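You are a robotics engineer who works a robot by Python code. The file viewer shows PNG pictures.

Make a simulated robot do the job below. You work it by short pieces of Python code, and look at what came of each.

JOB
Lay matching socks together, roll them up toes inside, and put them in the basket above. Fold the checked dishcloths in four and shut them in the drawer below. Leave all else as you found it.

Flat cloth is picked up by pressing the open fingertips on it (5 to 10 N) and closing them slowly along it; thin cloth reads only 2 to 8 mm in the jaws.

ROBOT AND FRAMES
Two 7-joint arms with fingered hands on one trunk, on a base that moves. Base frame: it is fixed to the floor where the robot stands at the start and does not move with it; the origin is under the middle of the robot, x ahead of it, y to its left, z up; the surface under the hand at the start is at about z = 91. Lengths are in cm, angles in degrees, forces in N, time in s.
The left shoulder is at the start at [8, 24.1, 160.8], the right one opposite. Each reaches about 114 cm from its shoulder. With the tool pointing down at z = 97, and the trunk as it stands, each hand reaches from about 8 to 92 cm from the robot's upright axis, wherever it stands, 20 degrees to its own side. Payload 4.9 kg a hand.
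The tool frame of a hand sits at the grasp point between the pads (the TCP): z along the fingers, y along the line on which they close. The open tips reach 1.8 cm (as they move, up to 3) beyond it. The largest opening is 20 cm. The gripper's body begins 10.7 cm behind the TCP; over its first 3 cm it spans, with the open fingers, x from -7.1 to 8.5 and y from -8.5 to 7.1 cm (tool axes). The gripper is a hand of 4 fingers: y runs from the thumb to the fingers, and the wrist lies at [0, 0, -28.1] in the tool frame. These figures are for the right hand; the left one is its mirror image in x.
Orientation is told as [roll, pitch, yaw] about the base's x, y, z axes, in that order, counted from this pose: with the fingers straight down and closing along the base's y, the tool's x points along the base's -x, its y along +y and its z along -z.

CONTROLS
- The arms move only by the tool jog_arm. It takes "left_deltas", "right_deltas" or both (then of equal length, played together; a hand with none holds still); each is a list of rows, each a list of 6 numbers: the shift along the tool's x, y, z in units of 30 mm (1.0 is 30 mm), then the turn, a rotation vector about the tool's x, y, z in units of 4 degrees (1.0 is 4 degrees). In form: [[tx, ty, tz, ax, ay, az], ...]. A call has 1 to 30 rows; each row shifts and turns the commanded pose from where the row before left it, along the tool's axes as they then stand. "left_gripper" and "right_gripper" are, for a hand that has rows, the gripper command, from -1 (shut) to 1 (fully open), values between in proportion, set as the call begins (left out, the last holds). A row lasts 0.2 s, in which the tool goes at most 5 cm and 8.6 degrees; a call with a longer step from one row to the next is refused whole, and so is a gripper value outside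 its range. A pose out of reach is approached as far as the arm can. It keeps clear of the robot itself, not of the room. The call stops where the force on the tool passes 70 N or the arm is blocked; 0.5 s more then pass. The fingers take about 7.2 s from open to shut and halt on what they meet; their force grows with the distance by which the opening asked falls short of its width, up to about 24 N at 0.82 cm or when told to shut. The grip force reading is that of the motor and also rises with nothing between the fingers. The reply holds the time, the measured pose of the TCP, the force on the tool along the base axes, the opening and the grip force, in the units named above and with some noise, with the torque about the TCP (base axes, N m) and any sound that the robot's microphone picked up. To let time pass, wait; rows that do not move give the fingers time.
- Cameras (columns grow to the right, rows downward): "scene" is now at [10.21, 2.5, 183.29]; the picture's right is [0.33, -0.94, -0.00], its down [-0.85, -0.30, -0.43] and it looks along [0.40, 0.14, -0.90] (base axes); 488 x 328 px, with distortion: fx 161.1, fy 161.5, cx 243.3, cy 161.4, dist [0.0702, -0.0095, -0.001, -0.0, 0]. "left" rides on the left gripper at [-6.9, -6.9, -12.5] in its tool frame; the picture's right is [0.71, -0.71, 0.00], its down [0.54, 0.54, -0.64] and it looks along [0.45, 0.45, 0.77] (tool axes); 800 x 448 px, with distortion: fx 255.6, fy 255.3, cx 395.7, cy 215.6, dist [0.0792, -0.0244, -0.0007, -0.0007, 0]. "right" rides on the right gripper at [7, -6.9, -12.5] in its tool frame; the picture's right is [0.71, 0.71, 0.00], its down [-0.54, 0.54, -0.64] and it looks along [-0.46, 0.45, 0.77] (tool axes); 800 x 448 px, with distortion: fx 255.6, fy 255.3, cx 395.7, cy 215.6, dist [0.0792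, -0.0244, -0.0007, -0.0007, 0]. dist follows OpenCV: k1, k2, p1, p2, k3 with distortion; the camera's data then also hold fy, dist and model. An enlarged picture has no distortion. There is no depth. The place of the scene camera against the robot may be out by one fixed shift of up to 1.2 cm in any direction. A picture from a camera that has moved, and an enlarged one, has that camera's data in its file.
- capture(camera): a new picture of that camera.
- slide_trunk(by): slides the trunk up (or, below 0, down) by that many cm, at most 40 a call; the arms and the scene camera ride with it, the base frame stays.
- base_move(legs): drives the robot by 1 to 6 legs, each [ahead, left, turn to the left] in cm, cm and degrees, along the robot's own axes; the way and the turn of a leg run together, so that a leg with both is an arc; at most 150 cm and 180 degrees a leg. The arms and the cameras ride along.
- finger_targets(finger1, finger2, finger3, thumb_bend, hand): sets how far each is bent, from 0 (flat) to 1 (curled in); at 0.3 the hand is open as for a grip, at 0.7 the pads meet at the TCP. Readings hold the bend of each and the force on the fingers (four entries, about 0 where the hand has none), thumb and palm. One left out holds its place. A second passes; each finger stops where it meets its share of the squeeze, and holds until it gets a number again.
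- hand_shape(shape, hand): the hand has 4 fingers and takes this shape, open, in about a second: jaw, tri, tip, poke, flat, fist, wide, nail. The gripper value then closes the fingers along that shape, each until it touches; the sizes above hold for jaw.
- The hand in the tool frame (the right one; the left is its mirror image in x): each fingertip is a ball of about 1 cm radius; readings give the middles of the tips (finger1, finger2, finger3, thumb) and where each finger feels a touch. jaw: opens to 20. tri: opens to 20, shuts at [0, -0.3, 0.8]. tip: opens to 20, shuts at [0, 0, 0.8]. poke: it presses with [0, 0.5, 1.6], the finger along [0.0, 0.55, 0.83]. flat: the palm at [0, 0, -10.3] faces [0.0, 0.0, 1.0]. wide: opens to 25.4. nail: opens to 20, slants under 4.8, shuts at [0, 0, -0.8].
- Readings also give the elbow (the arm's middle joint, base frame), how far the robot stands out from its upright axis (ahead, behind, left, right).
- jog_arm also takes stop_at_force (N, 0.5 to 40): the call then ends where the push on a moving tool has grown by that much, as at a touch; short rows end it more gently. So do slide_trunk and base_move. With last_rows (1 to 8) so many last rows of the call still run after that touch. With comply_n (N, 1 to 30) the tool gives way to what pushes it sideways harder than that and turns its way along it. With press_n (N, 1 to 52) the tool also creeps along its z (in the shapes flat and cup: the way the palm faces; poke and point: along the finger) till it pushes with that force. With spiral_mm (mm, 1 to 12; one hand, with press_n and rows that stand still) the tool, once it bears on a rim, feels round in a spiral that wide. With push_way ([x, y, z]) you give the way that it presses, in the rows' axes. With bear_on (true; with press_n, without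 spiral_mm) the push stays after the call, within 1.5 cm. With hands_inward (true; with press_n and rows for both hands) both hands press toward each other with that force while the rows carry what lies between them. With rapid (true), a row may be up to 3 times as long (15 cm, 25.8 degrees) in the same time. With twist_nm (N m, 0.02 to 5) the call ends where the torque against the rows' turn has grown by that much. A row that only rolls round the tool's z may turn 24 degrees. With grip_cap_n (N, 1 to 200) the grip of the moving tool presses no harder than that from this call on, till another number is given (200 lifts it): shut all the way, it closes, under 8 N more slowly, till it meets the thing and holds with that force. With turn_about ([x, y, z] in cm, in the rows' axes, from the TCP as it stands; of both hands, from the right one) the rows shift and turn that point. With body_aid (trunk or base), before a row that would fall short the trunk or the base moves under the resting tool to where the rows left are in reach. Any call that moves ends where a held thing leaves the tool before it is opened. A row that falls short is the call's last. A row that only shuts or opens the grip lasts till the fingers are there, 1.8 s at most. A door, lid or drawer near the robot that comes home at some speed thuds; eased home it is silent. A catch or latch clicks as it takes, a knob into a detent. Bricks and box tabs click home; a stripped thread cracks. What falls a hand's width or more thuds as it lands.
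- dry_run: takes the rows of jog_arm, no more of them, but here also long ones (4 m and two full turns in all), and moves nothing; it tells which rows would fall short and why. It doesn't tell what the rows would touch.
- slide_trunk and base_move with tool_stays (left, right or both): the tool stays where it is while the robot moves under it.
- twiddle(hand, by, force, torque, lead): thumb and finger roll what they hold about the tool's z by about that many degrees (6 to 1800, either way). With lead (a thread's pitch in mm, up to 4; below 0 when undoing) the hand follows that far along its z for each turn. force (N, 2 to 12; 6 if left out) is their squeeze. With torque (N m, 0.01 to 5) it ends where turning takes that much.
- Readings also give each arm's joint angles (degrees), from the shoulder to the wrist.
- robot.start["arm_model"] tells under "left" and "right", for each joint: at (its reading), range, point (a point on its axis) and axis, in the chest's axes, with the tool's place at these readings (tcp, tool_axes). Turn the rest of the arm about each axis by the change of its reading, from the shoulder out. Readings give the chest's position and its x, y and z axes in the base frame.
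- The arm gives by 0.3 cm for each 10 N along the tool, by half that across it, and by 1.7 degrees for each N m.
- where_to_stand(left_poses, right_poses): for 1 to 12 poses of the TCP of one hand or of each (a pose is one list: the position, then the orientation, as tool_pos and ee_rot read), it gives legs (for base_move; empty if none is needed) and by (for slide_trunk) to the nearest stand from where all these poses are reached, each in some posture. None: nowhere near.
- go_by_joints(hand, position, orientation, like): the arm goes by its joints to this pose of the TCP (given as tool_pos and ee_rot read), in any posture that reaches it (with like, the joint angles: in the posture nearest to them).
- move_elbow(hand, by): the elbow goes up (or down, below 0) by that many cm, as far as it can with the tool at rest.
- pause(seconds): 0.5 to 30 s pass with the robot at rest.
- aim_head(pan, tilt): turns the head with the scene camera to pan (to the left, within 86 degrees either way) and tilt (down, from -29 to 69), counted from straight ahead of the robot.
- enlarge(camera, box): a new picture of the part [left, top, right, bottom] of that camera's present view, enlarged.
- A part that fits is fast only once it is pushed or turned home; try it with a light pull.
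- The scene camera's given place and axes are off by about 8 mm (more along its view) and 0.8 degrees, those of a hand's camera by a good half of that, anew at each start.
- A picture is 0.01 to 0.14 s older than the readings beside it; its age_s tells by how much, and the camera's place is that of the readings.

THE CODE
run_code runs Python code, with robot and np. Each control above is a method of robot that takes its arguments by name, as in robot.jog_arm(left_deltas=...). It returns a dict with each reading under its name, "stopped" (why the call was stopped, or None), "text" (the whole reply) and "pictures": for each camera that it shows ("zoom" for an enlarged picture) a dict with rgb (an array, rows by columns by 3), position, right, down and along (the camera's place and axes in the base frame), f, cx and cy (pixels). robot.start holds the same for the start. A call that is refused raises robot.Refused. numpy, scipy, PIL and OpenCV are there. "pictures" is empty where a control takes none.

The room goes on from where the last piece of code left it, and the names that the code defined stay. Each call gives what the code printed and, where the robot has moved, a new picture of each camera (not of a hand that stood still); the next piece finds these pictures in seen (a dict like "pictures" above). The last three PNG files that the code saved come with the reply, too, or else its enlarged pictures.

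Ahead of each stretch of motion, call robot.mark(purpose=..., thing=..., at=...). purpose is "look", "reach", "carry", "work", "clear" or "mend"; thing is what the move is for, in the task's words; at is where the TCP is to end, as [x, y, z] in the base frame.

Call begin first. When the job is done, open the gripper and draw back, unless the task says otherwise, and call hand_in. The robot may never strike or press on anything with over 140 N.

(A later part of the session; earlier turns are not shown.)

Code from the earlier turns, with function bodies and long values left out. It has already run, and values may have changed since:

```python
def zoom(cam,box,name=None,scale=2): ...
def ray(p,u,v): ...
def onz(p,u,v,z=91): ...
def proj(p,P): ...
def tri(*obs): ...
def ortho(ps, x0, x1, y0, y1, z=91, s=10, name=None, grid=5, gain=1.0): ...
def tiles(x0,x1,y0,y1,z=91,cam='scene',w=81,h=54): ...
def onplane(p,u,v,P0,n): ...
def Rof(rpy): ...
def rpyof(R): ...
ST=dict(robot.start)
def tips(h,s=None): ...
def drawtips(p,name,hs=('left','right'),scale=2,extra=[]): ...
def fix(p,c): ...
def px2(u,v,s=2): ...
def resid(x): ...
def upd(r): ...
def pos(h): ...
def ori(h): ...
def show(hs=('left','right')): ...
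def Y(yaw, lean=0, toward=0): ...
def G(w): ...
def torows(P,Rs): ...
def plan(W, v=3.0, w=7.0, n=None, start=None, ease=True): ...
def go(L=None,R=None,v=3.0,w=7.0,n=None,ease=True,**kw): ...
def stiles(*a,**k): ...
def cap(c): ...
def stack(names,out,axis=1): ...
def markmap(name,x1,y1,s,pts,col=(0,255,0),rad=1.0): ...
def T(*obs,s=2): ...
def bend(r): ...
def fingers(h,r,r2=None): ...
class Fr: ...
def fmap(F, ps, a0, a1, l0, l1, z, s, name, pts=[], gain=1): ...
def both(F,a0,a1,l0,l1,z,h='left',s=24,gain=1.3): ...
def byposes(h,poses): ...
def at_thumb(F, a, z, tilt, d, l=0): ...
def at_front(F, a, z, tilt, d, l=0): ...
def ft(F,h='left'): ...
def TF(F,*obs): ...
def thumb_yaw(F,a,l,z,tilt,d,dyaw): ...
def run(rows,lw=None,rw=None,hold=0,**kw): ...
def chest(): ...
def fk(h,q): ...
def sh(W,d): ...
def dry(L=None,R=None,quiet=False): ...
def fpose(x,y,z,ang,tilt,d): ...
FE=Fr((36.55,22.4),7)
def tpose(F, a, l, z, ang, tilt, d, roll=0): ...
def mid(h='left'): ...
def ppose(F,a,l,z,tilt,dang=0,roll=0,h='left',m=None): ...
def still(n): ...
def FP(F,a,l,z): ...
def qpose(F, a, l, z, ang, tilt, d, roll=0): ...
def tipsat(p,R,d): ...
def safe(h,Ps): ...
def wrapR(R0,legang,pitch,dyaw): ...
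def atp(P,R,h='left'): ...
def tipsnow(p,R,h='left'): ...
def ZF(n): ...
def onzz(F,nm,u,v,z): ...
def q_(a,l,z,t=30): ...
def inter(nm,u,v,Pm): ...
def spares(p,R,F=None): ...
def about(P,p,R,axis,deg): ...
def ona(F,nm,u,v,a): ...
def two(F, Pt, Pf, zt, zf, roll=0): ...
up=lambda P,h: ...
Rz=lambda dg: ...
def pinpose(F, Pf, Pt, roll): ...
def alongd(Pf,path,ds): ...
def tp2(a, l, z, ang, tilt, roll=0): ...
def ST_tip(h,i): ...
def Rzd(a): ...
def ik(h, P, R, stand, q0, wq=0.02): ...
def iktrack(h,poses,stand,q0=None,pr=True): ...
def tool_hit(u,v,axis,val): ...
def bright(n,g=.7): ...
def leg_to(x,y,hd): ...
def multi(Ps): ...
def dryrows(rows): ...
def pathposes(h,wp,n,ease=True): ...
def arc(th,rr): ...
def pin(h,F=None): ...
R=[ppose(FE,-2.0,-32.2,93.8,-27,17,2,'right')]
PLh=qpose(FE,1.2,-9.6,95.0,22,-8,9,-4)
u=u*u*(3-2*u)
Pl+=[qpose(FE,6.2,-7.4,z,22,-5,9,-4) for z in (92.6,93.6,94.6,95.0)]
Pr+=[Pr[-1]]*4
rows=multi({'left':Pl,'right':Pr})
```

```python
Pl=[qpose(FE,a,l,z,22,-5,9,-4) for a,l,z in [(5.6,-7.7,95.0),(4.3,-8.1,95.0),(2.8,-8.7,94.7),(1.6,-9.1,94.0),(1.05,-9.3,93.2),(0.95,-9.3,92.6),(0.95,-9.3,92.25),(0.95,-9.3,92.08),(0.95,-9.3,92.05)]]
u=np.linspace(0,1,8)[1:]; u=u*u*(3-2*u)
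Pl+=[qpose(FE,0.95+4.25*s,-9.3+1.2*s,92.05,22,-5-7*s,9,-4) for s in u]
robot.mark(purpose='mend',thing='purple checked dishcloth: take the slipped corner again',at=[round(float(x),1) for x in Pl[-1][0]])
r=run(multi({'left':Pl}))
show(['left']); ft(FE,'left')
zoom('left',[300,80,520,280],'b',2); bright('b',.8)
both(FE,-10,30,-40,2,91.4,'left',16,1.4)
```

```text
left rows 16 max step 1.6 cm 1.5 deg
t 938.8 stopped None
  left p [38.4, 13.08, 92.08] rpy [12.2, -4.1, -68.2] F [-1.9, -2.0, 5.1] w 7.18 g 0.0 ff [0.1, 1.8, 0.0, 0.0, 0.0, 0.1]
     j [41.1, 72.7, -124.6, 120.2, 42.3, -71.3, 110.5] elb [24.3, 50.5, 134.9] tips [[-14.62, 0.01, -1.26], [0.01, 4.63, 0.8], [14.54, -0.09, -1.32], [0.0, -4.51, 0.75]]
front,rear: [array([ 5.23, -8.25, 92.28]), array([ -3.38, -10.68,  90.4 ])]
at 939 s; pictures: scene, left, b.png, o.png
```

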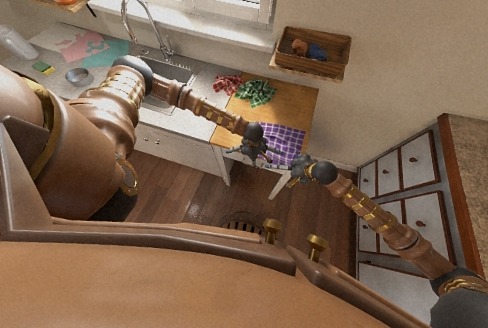

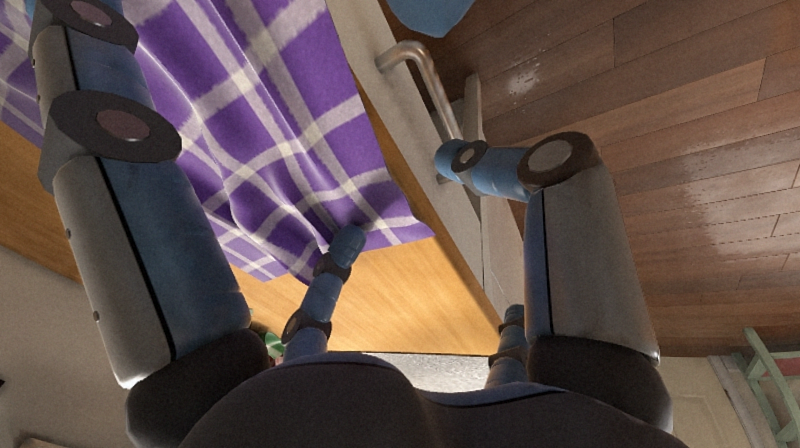

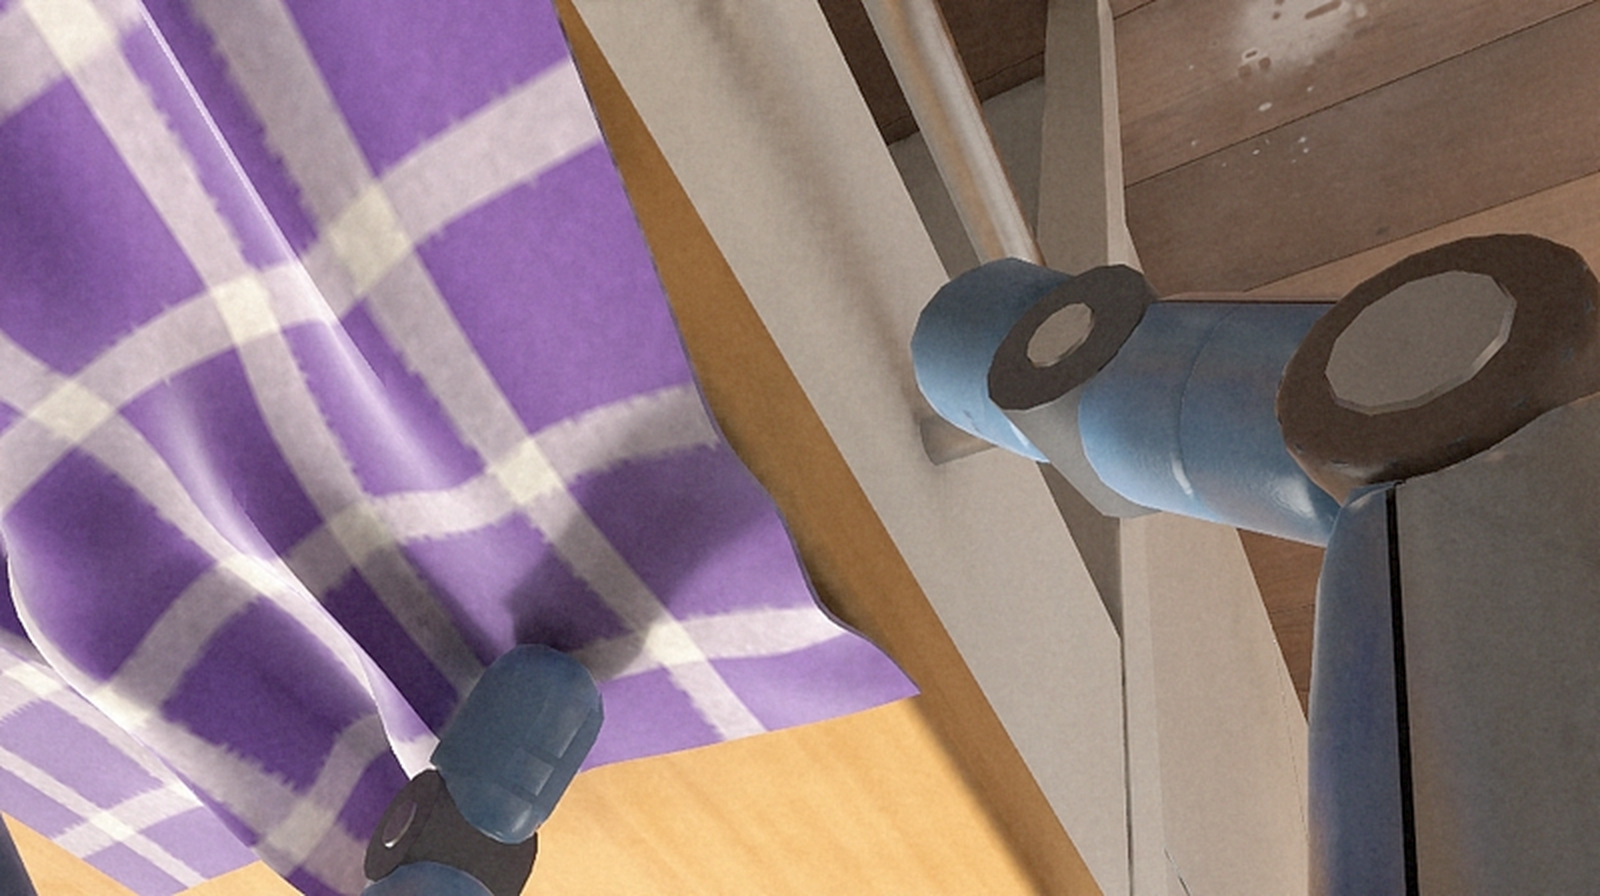

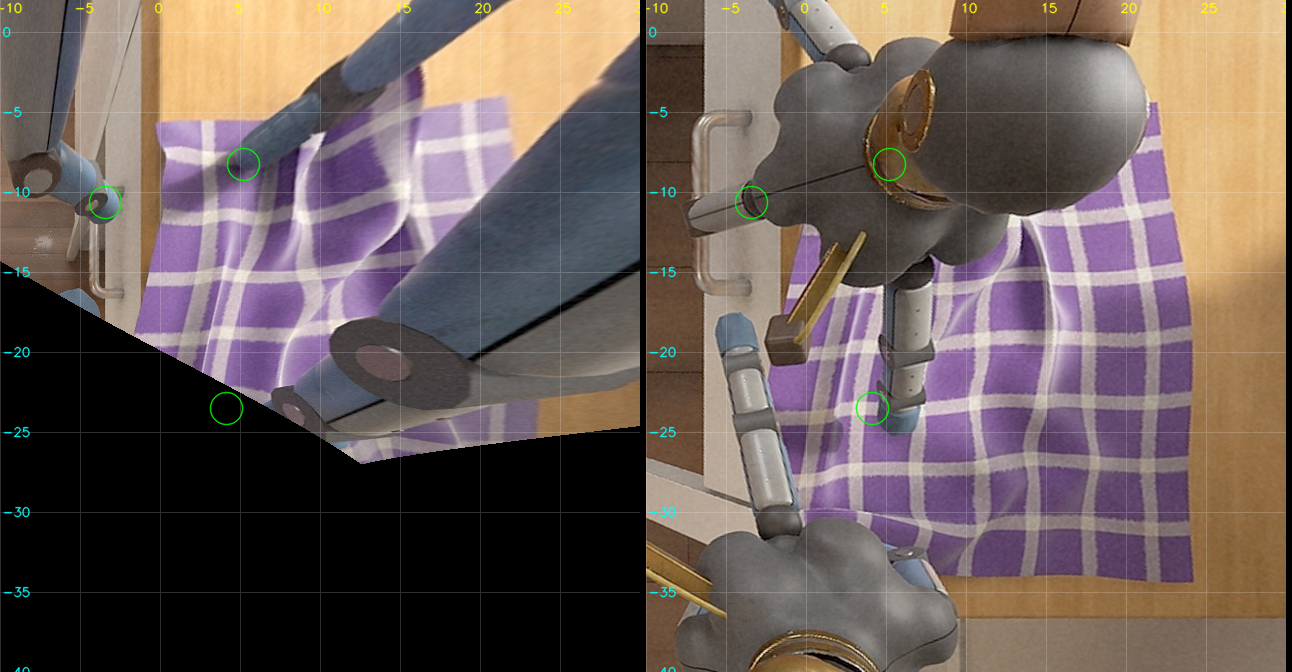

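```python
def overthumb(F,a0,l0,l1,z,ang,t0,d0,roll0,roll1,aT=-1.2,dz=2.4,aF=0.75,tend=-31,dend=2.8,lag=0.0):
    # F drags the rim over a thumb that waits just under the table edge (a=0 of frame F); ang = world heading
    c=np.cos(np.radians(ang-F.ang)); Ps=[]; t=t0; k=0; info=[]
    while True:
        k+=1; d=max(d0-0.556*(k-lag),dend)
        tw=-min(43,np.degrees(np.arcsin(min(1,dz/d))))
        a=min(a0,aT+d*np.cos(np.radians(tw))*c)
        t=max(tw,t-7.5); a=min(a,aT+d*np.cos(np.radians(t))*c); a=max(a,aF)
        s=(a0-a)/(a0-aF); Ps.append(qpose(F,a,l0+(l1-l0)*s,z,ang,t,d,roll0+(roll1-roll0)*s)); info.append((a,t,d))
        if d<=dend: break
    for t,a in [(-42,aF),(-38,aF),(-34,aF),(tend,aF),(tend,aF)]:
        Ps.append(qpose(F,a,l1,z,ang,t,dend,roll1)); info.append((a,t,dend))
    for (a,t,d),P in zip(info,Ps): print(round(a,2),round(t,1),round(d,2),'thumb',F.of(P[0]+P[1]@np.array([0,-d/2,.8])),spares(*P))
    return Ps
Pl=overthumb(FE,5.23,-8.25,-8.3,92.28,22,-12.2,9.14,-4,-5.5)
rows=multi({'left':Pl})
robot.mark(purpose='mend',thing='purple checked dishcloth: pinch the corner at the table edge',at=[round(float(x),1) for x in Pl[-1][0]])
r=run(rows,lw=0.9,grip_cap_n=20)
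show(['left']); ft(FE,'left')
zoom('left',[300,80,520,280],'b',2); bright('b',.7)
```

```text
5.23 -16.2 8.58 thumb [ -2.69 -10.54  89.89] [array([  4.4, -23.5,  94.1]), array([-3.1,  4.7, 92.1])]
5.23 -17.4 8.03 thumb [ -2.13 -10.39  89.89] [array([  4.7, -23.4,  94.1]), array([-2.9,  4.7, 92.1])]
5.23 -18.7 7.47 thumb [ -1.56 -10.24  89.89] [array([  4.9, -23.4,  94.1]), array([-2.6,  4.8, 92. ])]
5.07 -20.3 6.92 thumb [ -1.16 -10.09  89.89] [array([  5. , -23.3,  94.1]), array([-2.6,  4.8, 92. ])]
4.49 -22.2 6.36 thumb [-1.15 -9.95 89.89] [array([  4.6, -23.2,  94.1]), array([-2.9,  4.9, 91.9])]
3.9 -24.4 5.8 thumb [-1.15 -9.81 89.89] [array([  4.3, -23.2,  94.1]), array([-3.3,  4.9, 91.9])]
3.31 -27.2 5.25 thumb [-1.15 -9.67 89.89] [array([  3.9, -23.1,  94.1]), array([-3.7,  5. , 91.8])]
2.69 -30.8 4.69 thumb [-1.15 -9.52 89.89] [array([  3.5, -23.1,  94.1]), array([-4.1,  5. , 91.6])]
2.05 -35.5 4.14 thumb [-1.15 -9.36 89.89] [array([  3. , -23. ,  94.1]), array([-4.5,  5.1, 91.5])]
1.37 -42.1 3.58 thumb [-1.14 -9.19 89.89] [array([  2.5, -23. ,  94. ]), array([-5. ,  5.1, 91.3])]
0.94 -43 3.02 thumb [-1.15 -9.06 90.23] [array([  2.2, -22.9,  94.2]), array([-5.3,  5.1, 91.4])]
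0.78 -43 2.8 thumb [-1.15 -9.01 90.38] [array([  2.2, -22.9,  94.3]), array([-5.4,  5.2, 91.5])]
0.75 -42 2.8 thumb [-1.21 -9.01 90.42] [array([  2.1, -22.9,  94.3]), array([-5.4,  5.2, 91.5])]
0.75 -38 2.8 thumb [-1.34 -9.03 90.56] [array([  2.2, -22.9,  94.5]), array([-5.3,  5.2, 91.7])]
0.75 -34 2.8 thumb [-1.45 -9.05 90.72] [array([  2.2, -22.9,  94.6]), array([-5.3,  5.2, 91.8])]
0.75 -31 2.8 thumb [-1.53 -9.05 90.84] [array([  2.3, -22.8,  94.8]), array([-5.2,  5.2, 92. ])]
0.75 -31 2.8 thumb [-1.53 -9.05 90.84] [array([  2.3, -22.8,  94.8]), array([-5.2,  5.2, 92. ])]
left rows 17 max step 0.4 cm 6.6 deg
STOPPED: stopped in row 13 (left hand): the held thing left the tool; the commanded pose is now the measured one
t 941.7 stopped stopped in row 13 (left hand): the held thing left the tool; the commanded pose is now the measured one
  left p [36.96, 13.78, 91.72] rpy [41.9, -5.6, -67.5] F [-1.9, -2.1, -0.9] w 1.82 g 0.0 ff [0.0, 0.1, 0.0, 0.0, 0.0, 0.1]
     j [36.9, 64.2, -138.2, 124.6, 2.3, -94.3, 130.8] elb [23.6, 46.6, 128.3] tips [[-13.57, 0.05, -0.54], [-0.03, 1.28, 0.41], [13.6, -0.02, -0.51], [-0.02, -1.19, 0.53]]
front,rear: [array([ 0.53, -8.26, 92.27]), array([-1.12, -8.88, 90.54])]
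at 942 s; pictures: scene, left, b.png
```

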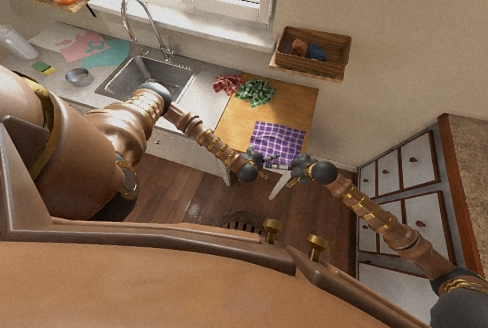

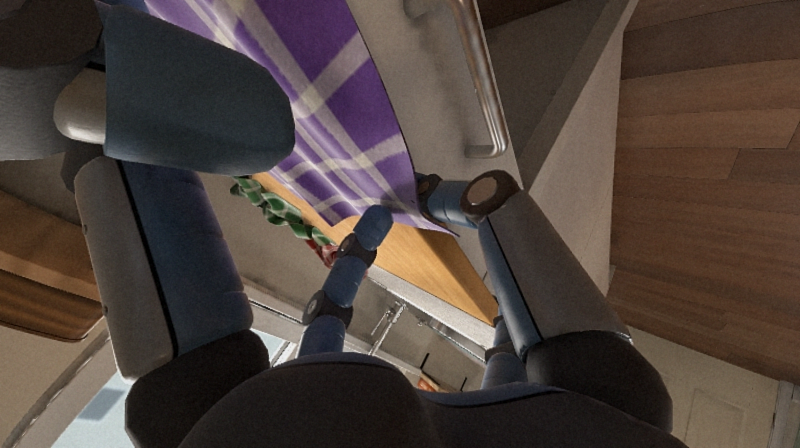

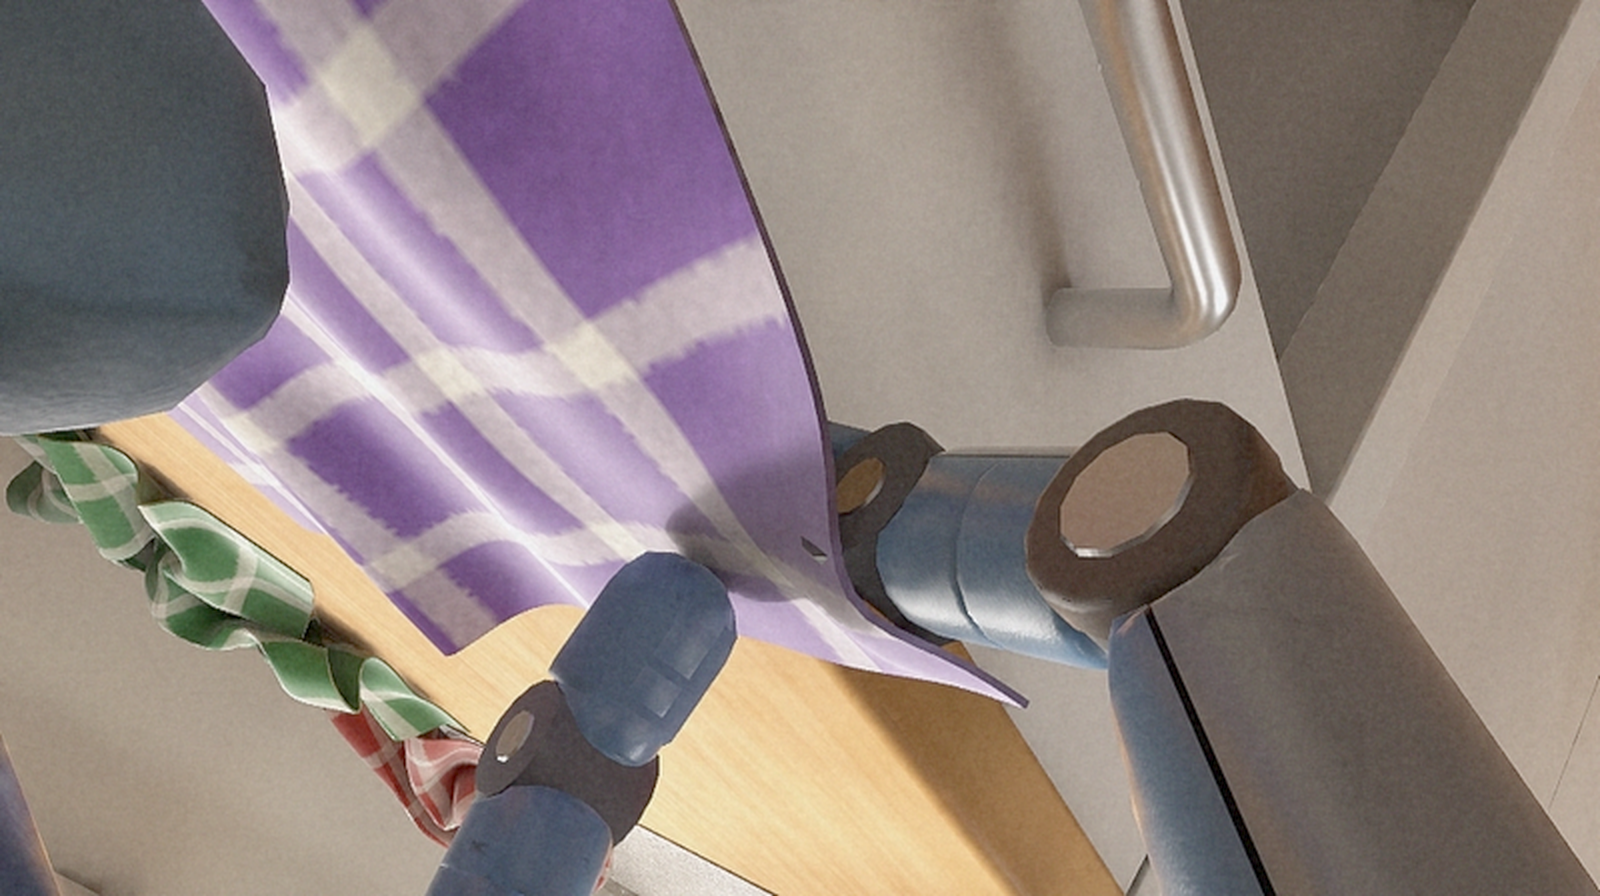

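```python
Pl=[qpose(FE,0.55,-8.26,z,22,t,2.5,-5.5) for t,z in [(-38,92.3),(-34,92.35),(-31,92.4)]]
r=run(multi({'left':Pl}))
r=upd(robot.finger_targets(finger1=0,finger3=0,finger2=0.75,thumb_bend=0.76,hand='left'))
show(['left']); ft(FE,'left'); print(ST['left_bend'])
zoom('left',[300,80,520,280],'b',2); bright('b',.7)
```

```text
left rows 3 max step 0.5 cm 4.0 deg
t 944.3 stopped None
  left p [36.69, 13.74, 92.48] rpy [31.3, -5.7, -68.1] F [-0.8, -1.2, -0.6] w 12.52 g 0.1 ff [0.0, 0.1, 0.1, 0.0, 0.0, 0.1]
     j [40.3, 68.2, -133.8, 127.2, 14.3, -85.4, 125.5] elb [23.3, 49.3, 131.2] tips [[-13.92, -0.01, -0.88], [-0.02, 1.12, 0.63], [13.9, -0.04, -1.0], [-0.03, -0.81, 0.73]]
front,rear: [array([ 0.33, -8.3 , 92.53]), array([-1.18, -8.82, 91.44])]
[0.09, 0.7, 0.08, 0.69]
at 944 s; pictures: scene, left, b.png
```

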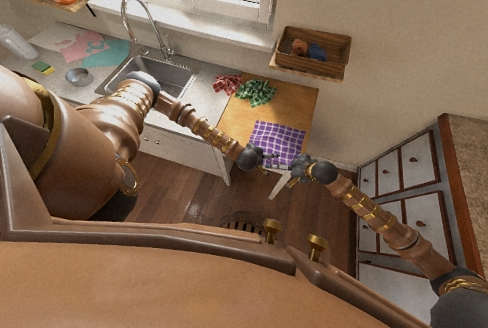

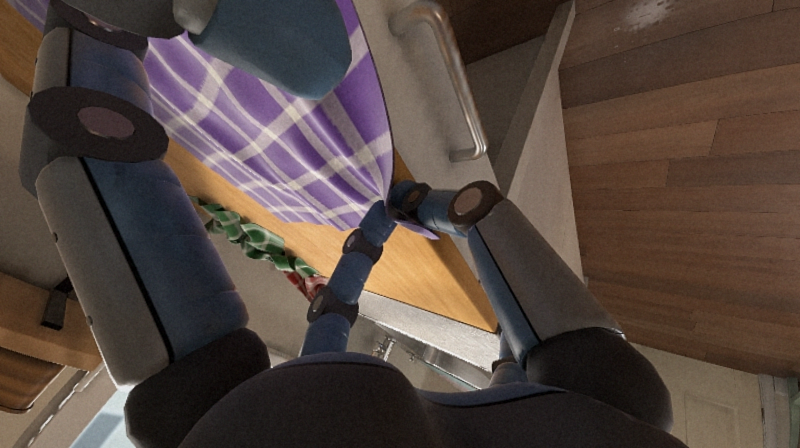

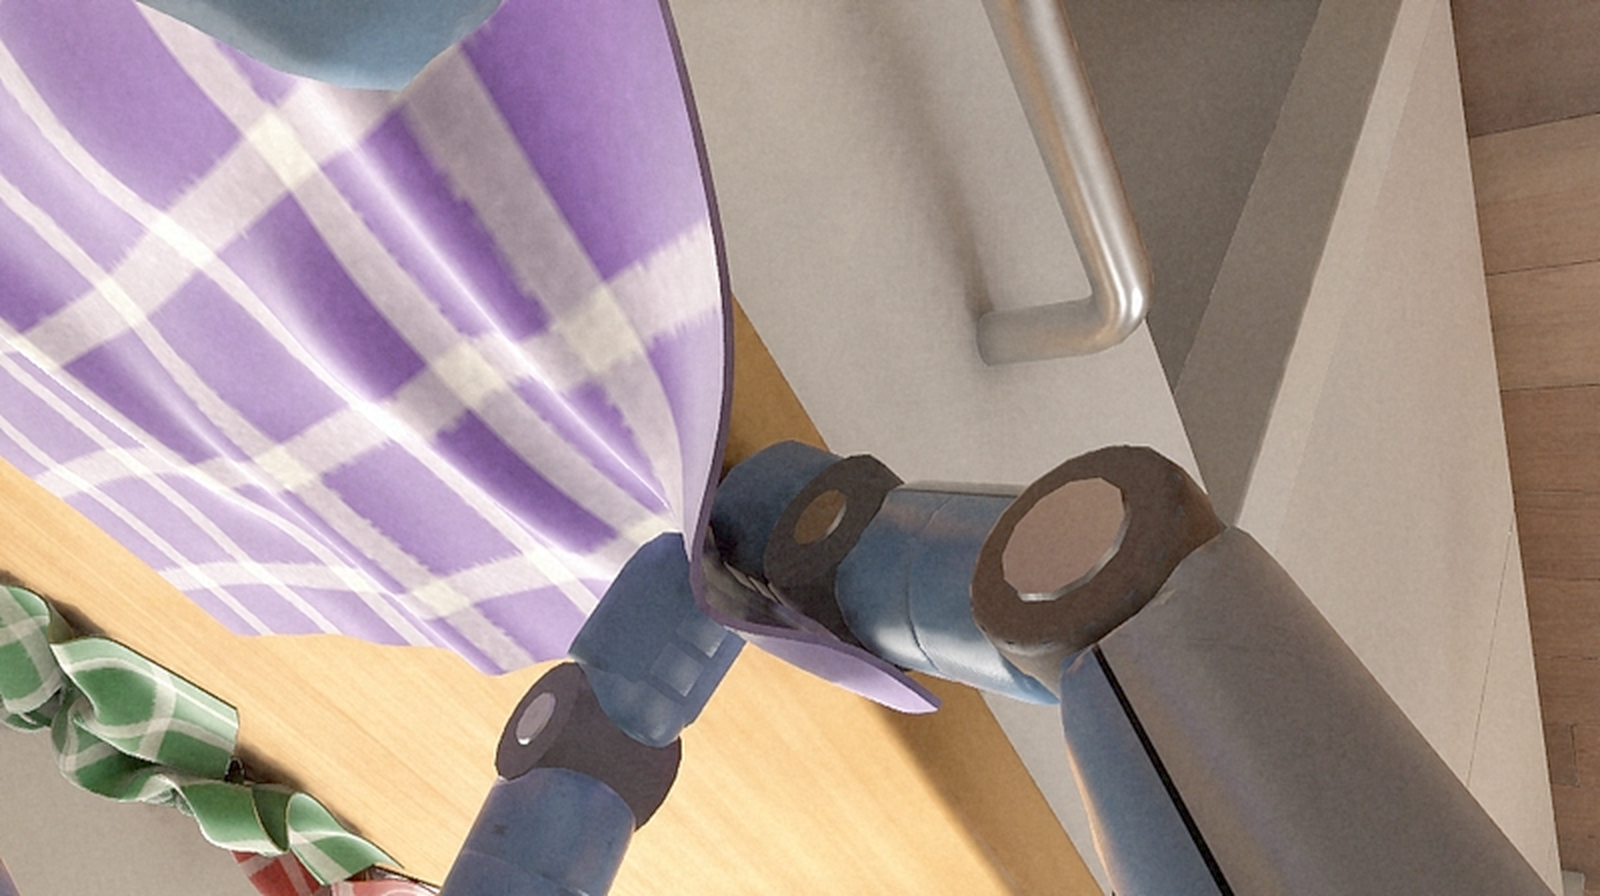

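```python
print(pin('left'),pin('right'))
L=[ppose(FE,-1.2,-8.3,94.5,-29,15,-6,'left'),ppose(FE,-3.0,-7.7,99.8,-22,15,-6,'left'),ppose(FE,3.5,-7.6,102.8,-6,15,-6,'left')]
R=[ppose(FE,-1.8,-32.3,95.5,-26,17,2,'right'),ppose(FE,-4.5,-32.6,101.0,-21,16,3,'right'),ppose(FE,3.0,-32.6,104.6,-6,15,4,'right')]
if dry(L=L,R=R):
    robot.mark(purpose='work',thing='purple checked dishcloth: first fold, lift the near edge',at=[round(float(x),1) for x in R[-1][0]])
    r=go(L=L,R=R,v=1.3,w=4)
show(); print(pin('left'),pin('right'))
zoom('scene',[225,85,335,185],'a',2); bright('a')
fmap(FE,cap('left'),-8,30,-40,2,91.4,16,'o1',[],1.4); fmap(FE,cap('right'),-8,30,-40,2,91.4,16,'o2',[],1.4); stack(['o1','o2'],'o')
```

```text
[-0.43 -8.56 91.98] [ -0.57 -32.19  93.36]
every row is in reach
t 948.8 stopped None
  left p [40.81, 15.29, 103.35] rpy [5.7, -5.8, -67.7] F [-2.0, -1.4, 0.9] w 12.6 g 0.0 ff [0.1, 0.1, 0.0, 0.1, 0.1, 0.1]
     j [46.3, 81.0, -112.4, 124.3, 62.5, -72.3, 100.2] elb [23.0, 54.5, 142.0] tips [[-13.99, -0.09, -0.98], [-0.02, 1.12, 0.63], [14.08, 0.01, -0.97], [-0.03, -0.81, 0.73]]
  right p [43.01, -9.9, 105.28] rpy [6.2, 3.9, -68.0] F [-0.2, 0.8, 1.7] w 13.24 g 0.0 ff [0.0, 0.1, 0.1, 0.1, 0.1, 0.1]
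     j [55.5, 53.2, -94.9, 125.5, 53.9, -99.9, 50.5] elb [25.3, -50.2, 123.5] tips [[14.62, 0.02, -1.27], [-0.14, 1.28, 0.82], [-14.8, 0.04, -1.47], [-0.02, -0.29, 0.49]]
[  3.6   -7.61 102.69] [  3.03 -32.74 104.68]
at 949 s; pictures: scene, right, left, a.png, o.png
```

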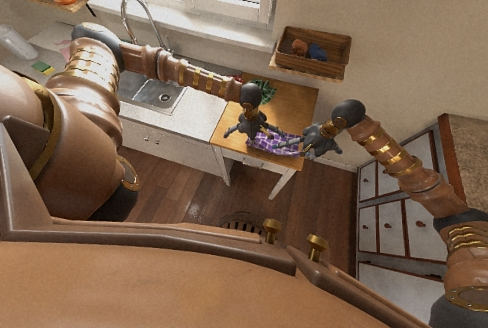

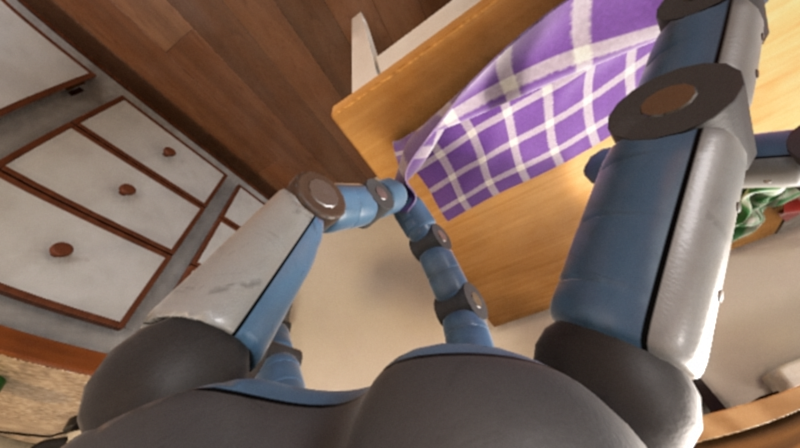

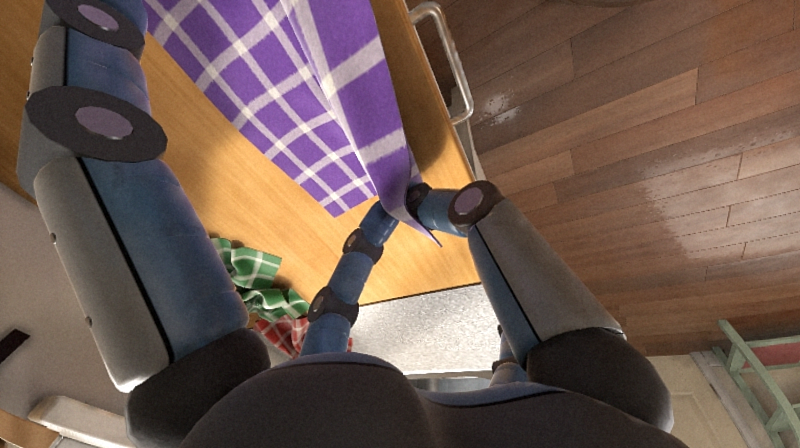

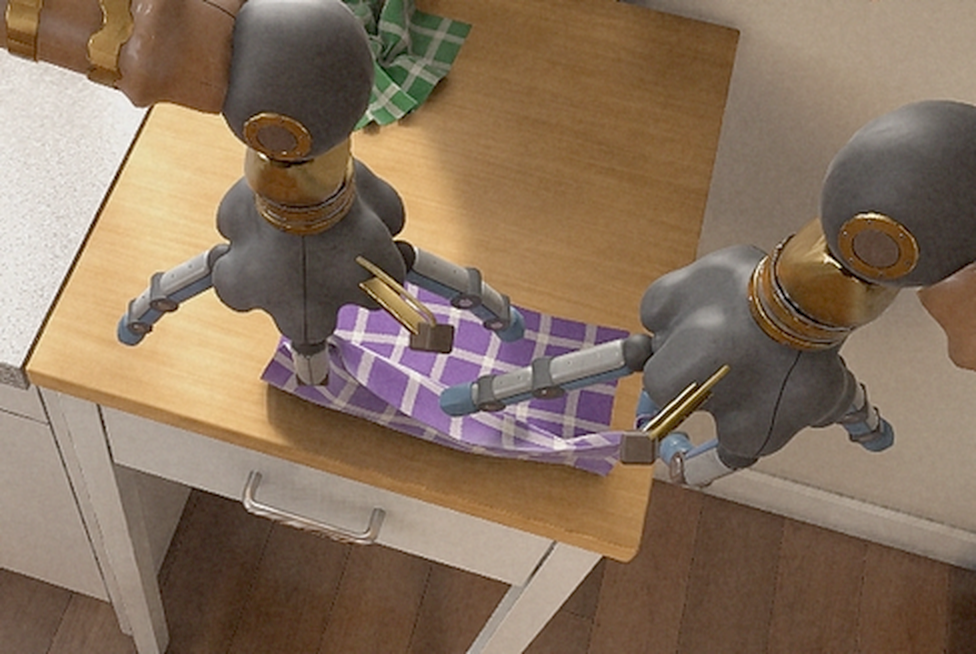

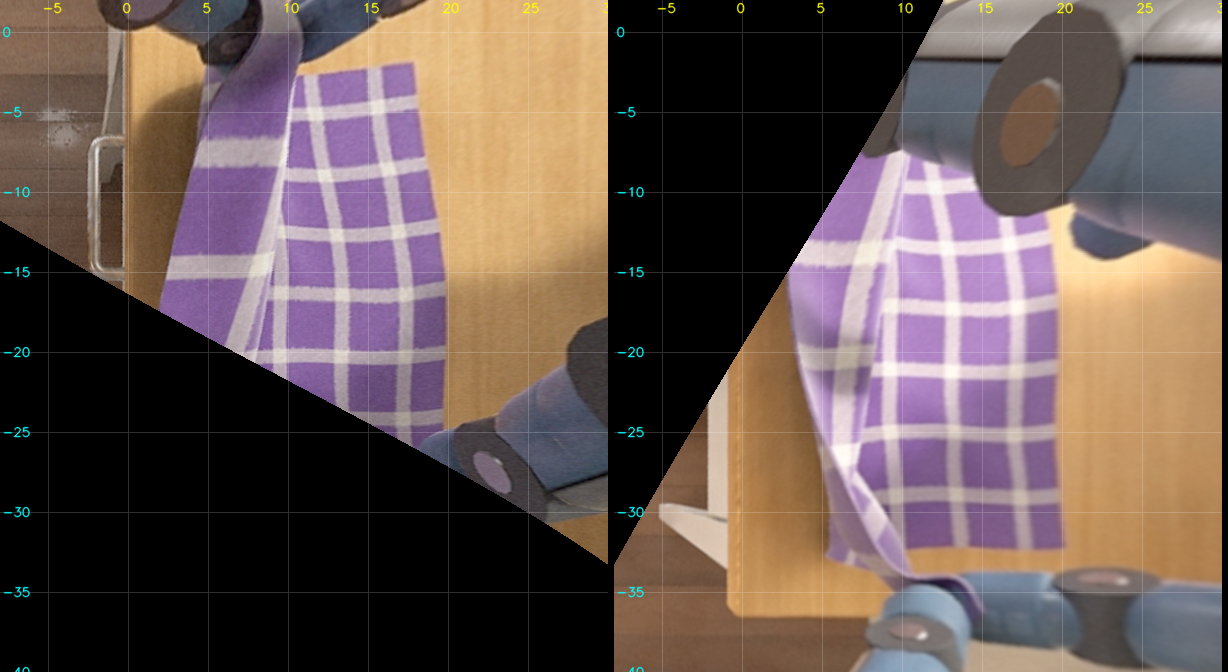

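```python
def handpts(h,p,R):
    s=-1 if h=='left' else 1; pts=[]
    for sx in(-1,1):
        for u in np.linspace(0,1,8): pts.append((np.array([sx*14.6,0,-1.3])*(1-u)+np.array([sx*6,0,-10.5])*u,1.3))
    pts+=[(np.array([7*s,-6.9,-12.5]),2.2),(np.array([0,0,-13.]),7.5),(np.array([0,0,-28.1]),5.5)]
    return np.array([p+R@q for q,_ in pts]),np.array([r for _,r in pts])
def gapLR(PL,PR):
    out=[]
    for (p,R),(q,S) in zip(PL,PR):
        A,ra=handpts('left',p,R);B,rb=handpts('right',q,S)
        out.append(round(float((np.linalg.norm(A[:,None]-B[None],axis=2)-ra[:,None]-rb[None]).min()),1))
    return out
L=[ppose(FE,6.0,-6.8,101.8,2,5,4,'left'),ppose(FE,10.0,-5.9,99.0,10,-6,2,'left'),ppose(FE,14.7,-5.4,93.1,20,-8,-1,'left')]
R=[ppose(FE,6.5,-31.9,104.0,2,3,14,'right'),ppose(FE,12,-31.1,100.8,10,-12,12,'right'),ppose(FE,18.5,-30.6,93.1,20,-15,8,'right')]
rows=plan({'left':L,'right':R},v=1.2,w=4); g=gapLR(list(zip(*plan.poses['left'])),list(zip(*plan.poses['right']))); print(g,len(rows['left']))
print(spares(*L[-1]),spares(*R[-1]))
if min(g)>1.5 and dryrows(rows):
    robot.mark(purpose='work',thing='purple checked dishcloth: first fold',at=[round(float(x),1) for x in R[-1][0]])
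    r=run(rows)
show(); print(pin('left'),pin('right'))
zoom('scene',[235,105,325,175],'a',2); bright('a')
fmap(FE,cap('left'),-2,30,-40,2,91.6,16,'o1',tips('left'),1.4); fmap(FE,cap('right'),-2,30,-40,2,91.6,16,'o2',tips('right'),1.4); stack(['o1','o2'],'o')
```

```text
[4.7, 4.6, 4.1, 3.4, 2.4, 1.3, 0.2, -0.6, -1.0, -0.7, 0.2, 1.2, 2.3, 2.6, 2.9, 3.2, 3.4, 3.7, 4.1, 4.4, 4.6, 4.8, 4.9, 4.9] 23
[array([ 13.2, -19.9,  95.3]), array([17.3,  9. , 94.8])] [array([ 14.9, -44.8,  93.1]), array([ 22.4, -16.9,  97.1])]
t 948.8 stopped None
  left p [40.81, 15.29, 103.35] rpy [5.7, -5.8, -67.7] F [-2.0, -1.4, 0.9] w 12.6 g 0.0 ff [0.1, 0.1, 0.0, 0.1, 0.1, 0.1]
     j [46.3, 81.0, -112.4, 124.3, 62.5, -72.3, 100.2] elb [23.0, 54.5, 142.0] tips [[-13.99, -0.09, -0.98], [-0.02, 1.12, 0.63], [14.08, 0.01, -0.97], [-0.03, -0.81, 0.73]]
  right p [43.01, -9.9, 105.28] rpy [6.2, 3.9, -68.0] F [-0.2, 0.8, 1.7] w 13.24 g 0.0 ff [0.0, 0.1, 0.1, 0.1, 0.1, 0.1]
     j [55.5, 53.2, -94.9, 125.5, 53.9, -99.9, 50.5] elb [25.3, -50.2, 123.5] tips [[14.62, 0.02, -1.27], [-0.14, 1.28, 0.82], [-14.8, 0.04, -1.47], [-0.02, -0.29, 0.49]]
[  3.6   -7.61 102.69] [  3.03 -32.74 104.68]
at 949 s; pictures: a.png, o.png
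```

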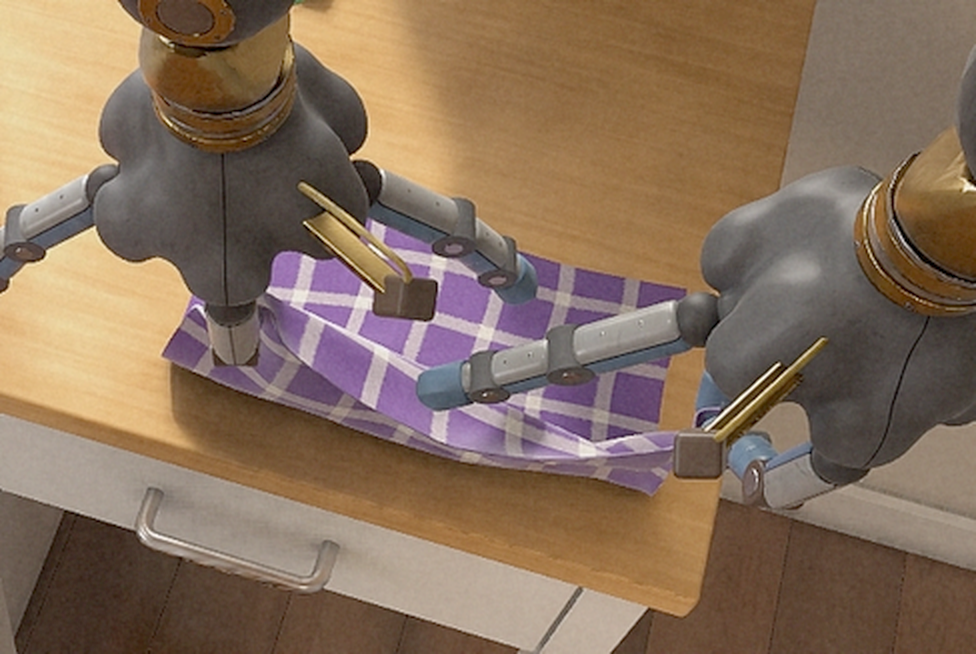

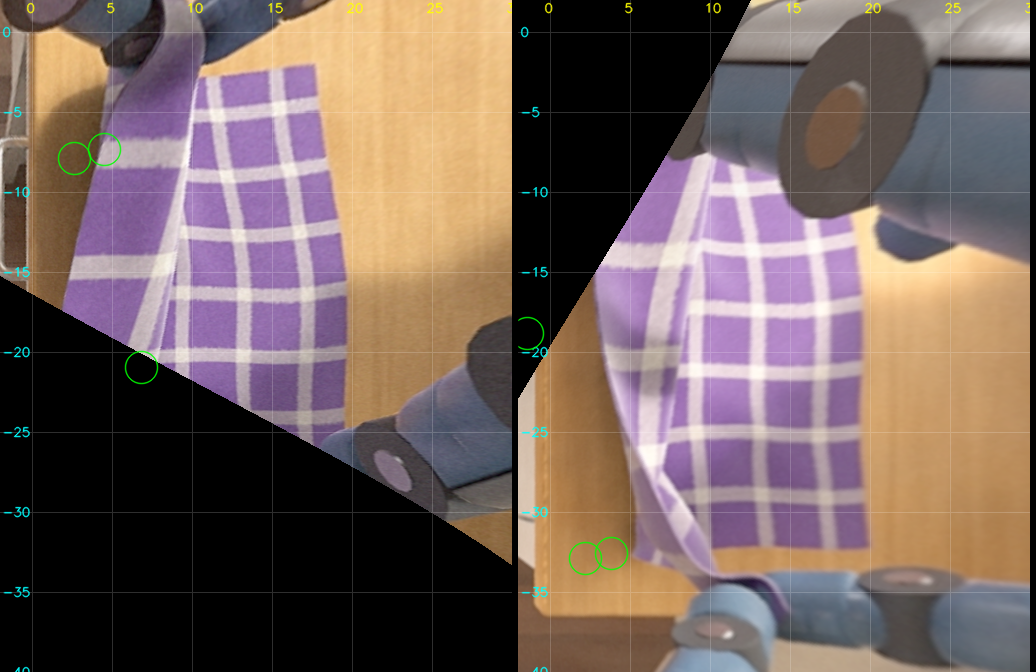

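```python
import itertools
res=[]
for rl,rr,tl_,tr_ in itertools.product((-24,-18,-10,0,6,12),(-10,-4,4,14,22),(2,10),(2,10)):
    L=[ppose(FE,6.0,-6.8,101.8,tl_,5,rl,'left'),ppose(FE,10.0,-5.9,99.0,13,-6,rl*.7,'left'),ppose(FE,14.7,-5.4,93.1,20,-8,-1,'left')]
    R=[ppose(FE,6.5,-31.9,104.0,tr_,3,rr,'right'),ppose(FE,12,-31.1,100.8,13,-12,rr*.7+2,'right'),ppose(FE,18.5,-30.6,93.1,20,-15,6,'right')]
    rows=plan({'left':L,'right':R},v=1.2,w=4); g=gapLR(list(zip(*plan.poses['left'])),list(zip(*plan.poses['right'])))
    res.append((min(g),rl,rr,tl_,tr_))
print(sorted(res)[::-1][:12])
L=[ppose(FE,6.0,-6.8,101.8,2,18,-4,'left'),ppose(FE,10.0,-5.9,99.0,10,21,-3,'left'),ppose(FE,14.7,-5.4,93.1,20,24,-1,'left')]
R=[ppose(FE,6.5,-31.9,104.0,2,18,4,'right'),ppose(FE,12,-31.1,100.8,10,20,4,'right'),ppose(FE,18.5,-30.6,93.1,20,22,4,'right')]
rows=plan({'left':L,'right':R},v=1.2,w=4); print(gapLR(list(zip(*plan.poses['left'])),list(zip(*plan.poses['right']))))
```

```text
[(0.7, 12, 22, 2, 10), (0.7, 12, 22, 2, 2), (0.7, 6, 22, 10, 10), (0.7, 6, 22, 10, 2), (0.7, 6, 22, 2, 10), (0.7, 6, 22, 2, 2), (0.6, 12, 22, 10, 10), (0.6, 12, 22, 10, 2), (0.6, 0, 22, 10, 10), (0.6, 0, 22, 10, 2), (0.6, 0, 22, 2, 10), (0.6, 0, 22, 2, 2)]
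[4.7, 4.7, 4.7, 4.8, 4.9, 5.1, 5.1, 5.1, 5.1, 5.0, 5.0, 5.0, 4.9, 4.8, 4.7, 4.6, 4.5, 4.4, 4.2, 4.1, 4.0, 4.0, 4.0]
at 949 s; pictures: none, as the robot has not moved
```

```python
L=[ppose(FE,6.0,-6.8,101.8,2,14,-4,'left'),ppose(FE,10.0,-5.9,99.0,10,13,-3,'left'),ppose(FE,14.7,-5.4,93.1,20,13,-2,'left')]
R=[ppose(FE,6.5,-31.9,104.0,2,19,4,'right'),ppose(FE,12,-31.1,100.8,10,24,5,'right'),ppose(FE,18.5,-30.6,93.1,17,28,6,'right')]
rows=plan({'left':L,'right':R},v=1.2,w=4); g=gapLR(list(zip(*plan.poses['left'])),list(zip(*plan.poses['right']))); print(g,len(rows['left']))
print(spares(*L[-1]),spares(*R[-1]),[FE.of(P[0]+P[1]@np.array([0,0,-28.1])) for P in (L[-1],R[-1])])
if min(g)>1.5 and dryrows(rows):
    robot.mark(purpose='work',thing='purple checked dishcloth: first fold',at=[round(float(x),1) for x in R[-1][0]])
    r=run(rows)
show(); print(pin('left'),pin('right'))
zoom('scene',[235,105,325,175],'a',2); bright('a')
fmap(FE,cap('left'),-2,30,-40,2,91.6,16,'o1',tips('left'),1.4); fmap(FE,cap('right'),-2,30,-40,2,91.6,16,'o2',tips('right'),1.4); stack(['o1','o2'],'o')
```

```text
[4.7, 4.7, 4.7, 4.7, 4.6, 4.6, 4.6, 4.5, 4.4, 4.4, 4.3, 4.3, 4.2, 4.1, 4.0, 3.8, 3.6, 3.5, 3.3, 3.2, 3.1, 3.0, 3.0] 22
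[array([ 18.5, -19.4,  95.5]), array([11.9,  9. , 94.5])] [array([ 25.5, -43.5,  93.6]), array([ 11.8, -17.8,  96.6])] [array([ 23.93,  -2.27, 120.18]), array([ 26.82, -29.36, 120.6 ])]
every row is in reach
t 954.0 stopped None
  left p [51.92, 18.93, 93.75] rpy [-19.9, -2.1, -70.3] F [-1.2, -1.2, 2.6] w 12.6 g 0.0 ff [0.1, 0.1, 0.0, 0.1, 0.0, 0.1]
     j [32.7, 72.7, -107.5, 75.9, 95.1, -77.9, 55.9] elb [28.7, 45.5, 136.0] tips [[-13.99, -0.09, -0.98], [0.09, 0.97, 0.63], [14.08, 0.01, -0.97], [-0.03, -0.81, 0.73]]
  right p [58.37, -5.82, 93.83] rpy [-17.0, 6.1, -55.1] F [-0.5, 0.4, 2.1] w 13.24 g 0.2 ff [0.1, 0.0, 0.1, 0.0, 0.1, 0.1]
     j [22.3, 61.7, -87.4, 65.7, 73.1, -95.3, 15.1] elb [37.9, -32.8, 129.4] tips [[14.62, 0.02, -1.27], [-0.14, 1.28, 0.82], [-14.8, 0.04, -1.47], [-0.06, -0.31, 0.34]]
[14.68 -5.35 93.08] [ 18.49 -30.55  93.13]
at 954 s; pictures: scene, right, left, a.png, o.png
```

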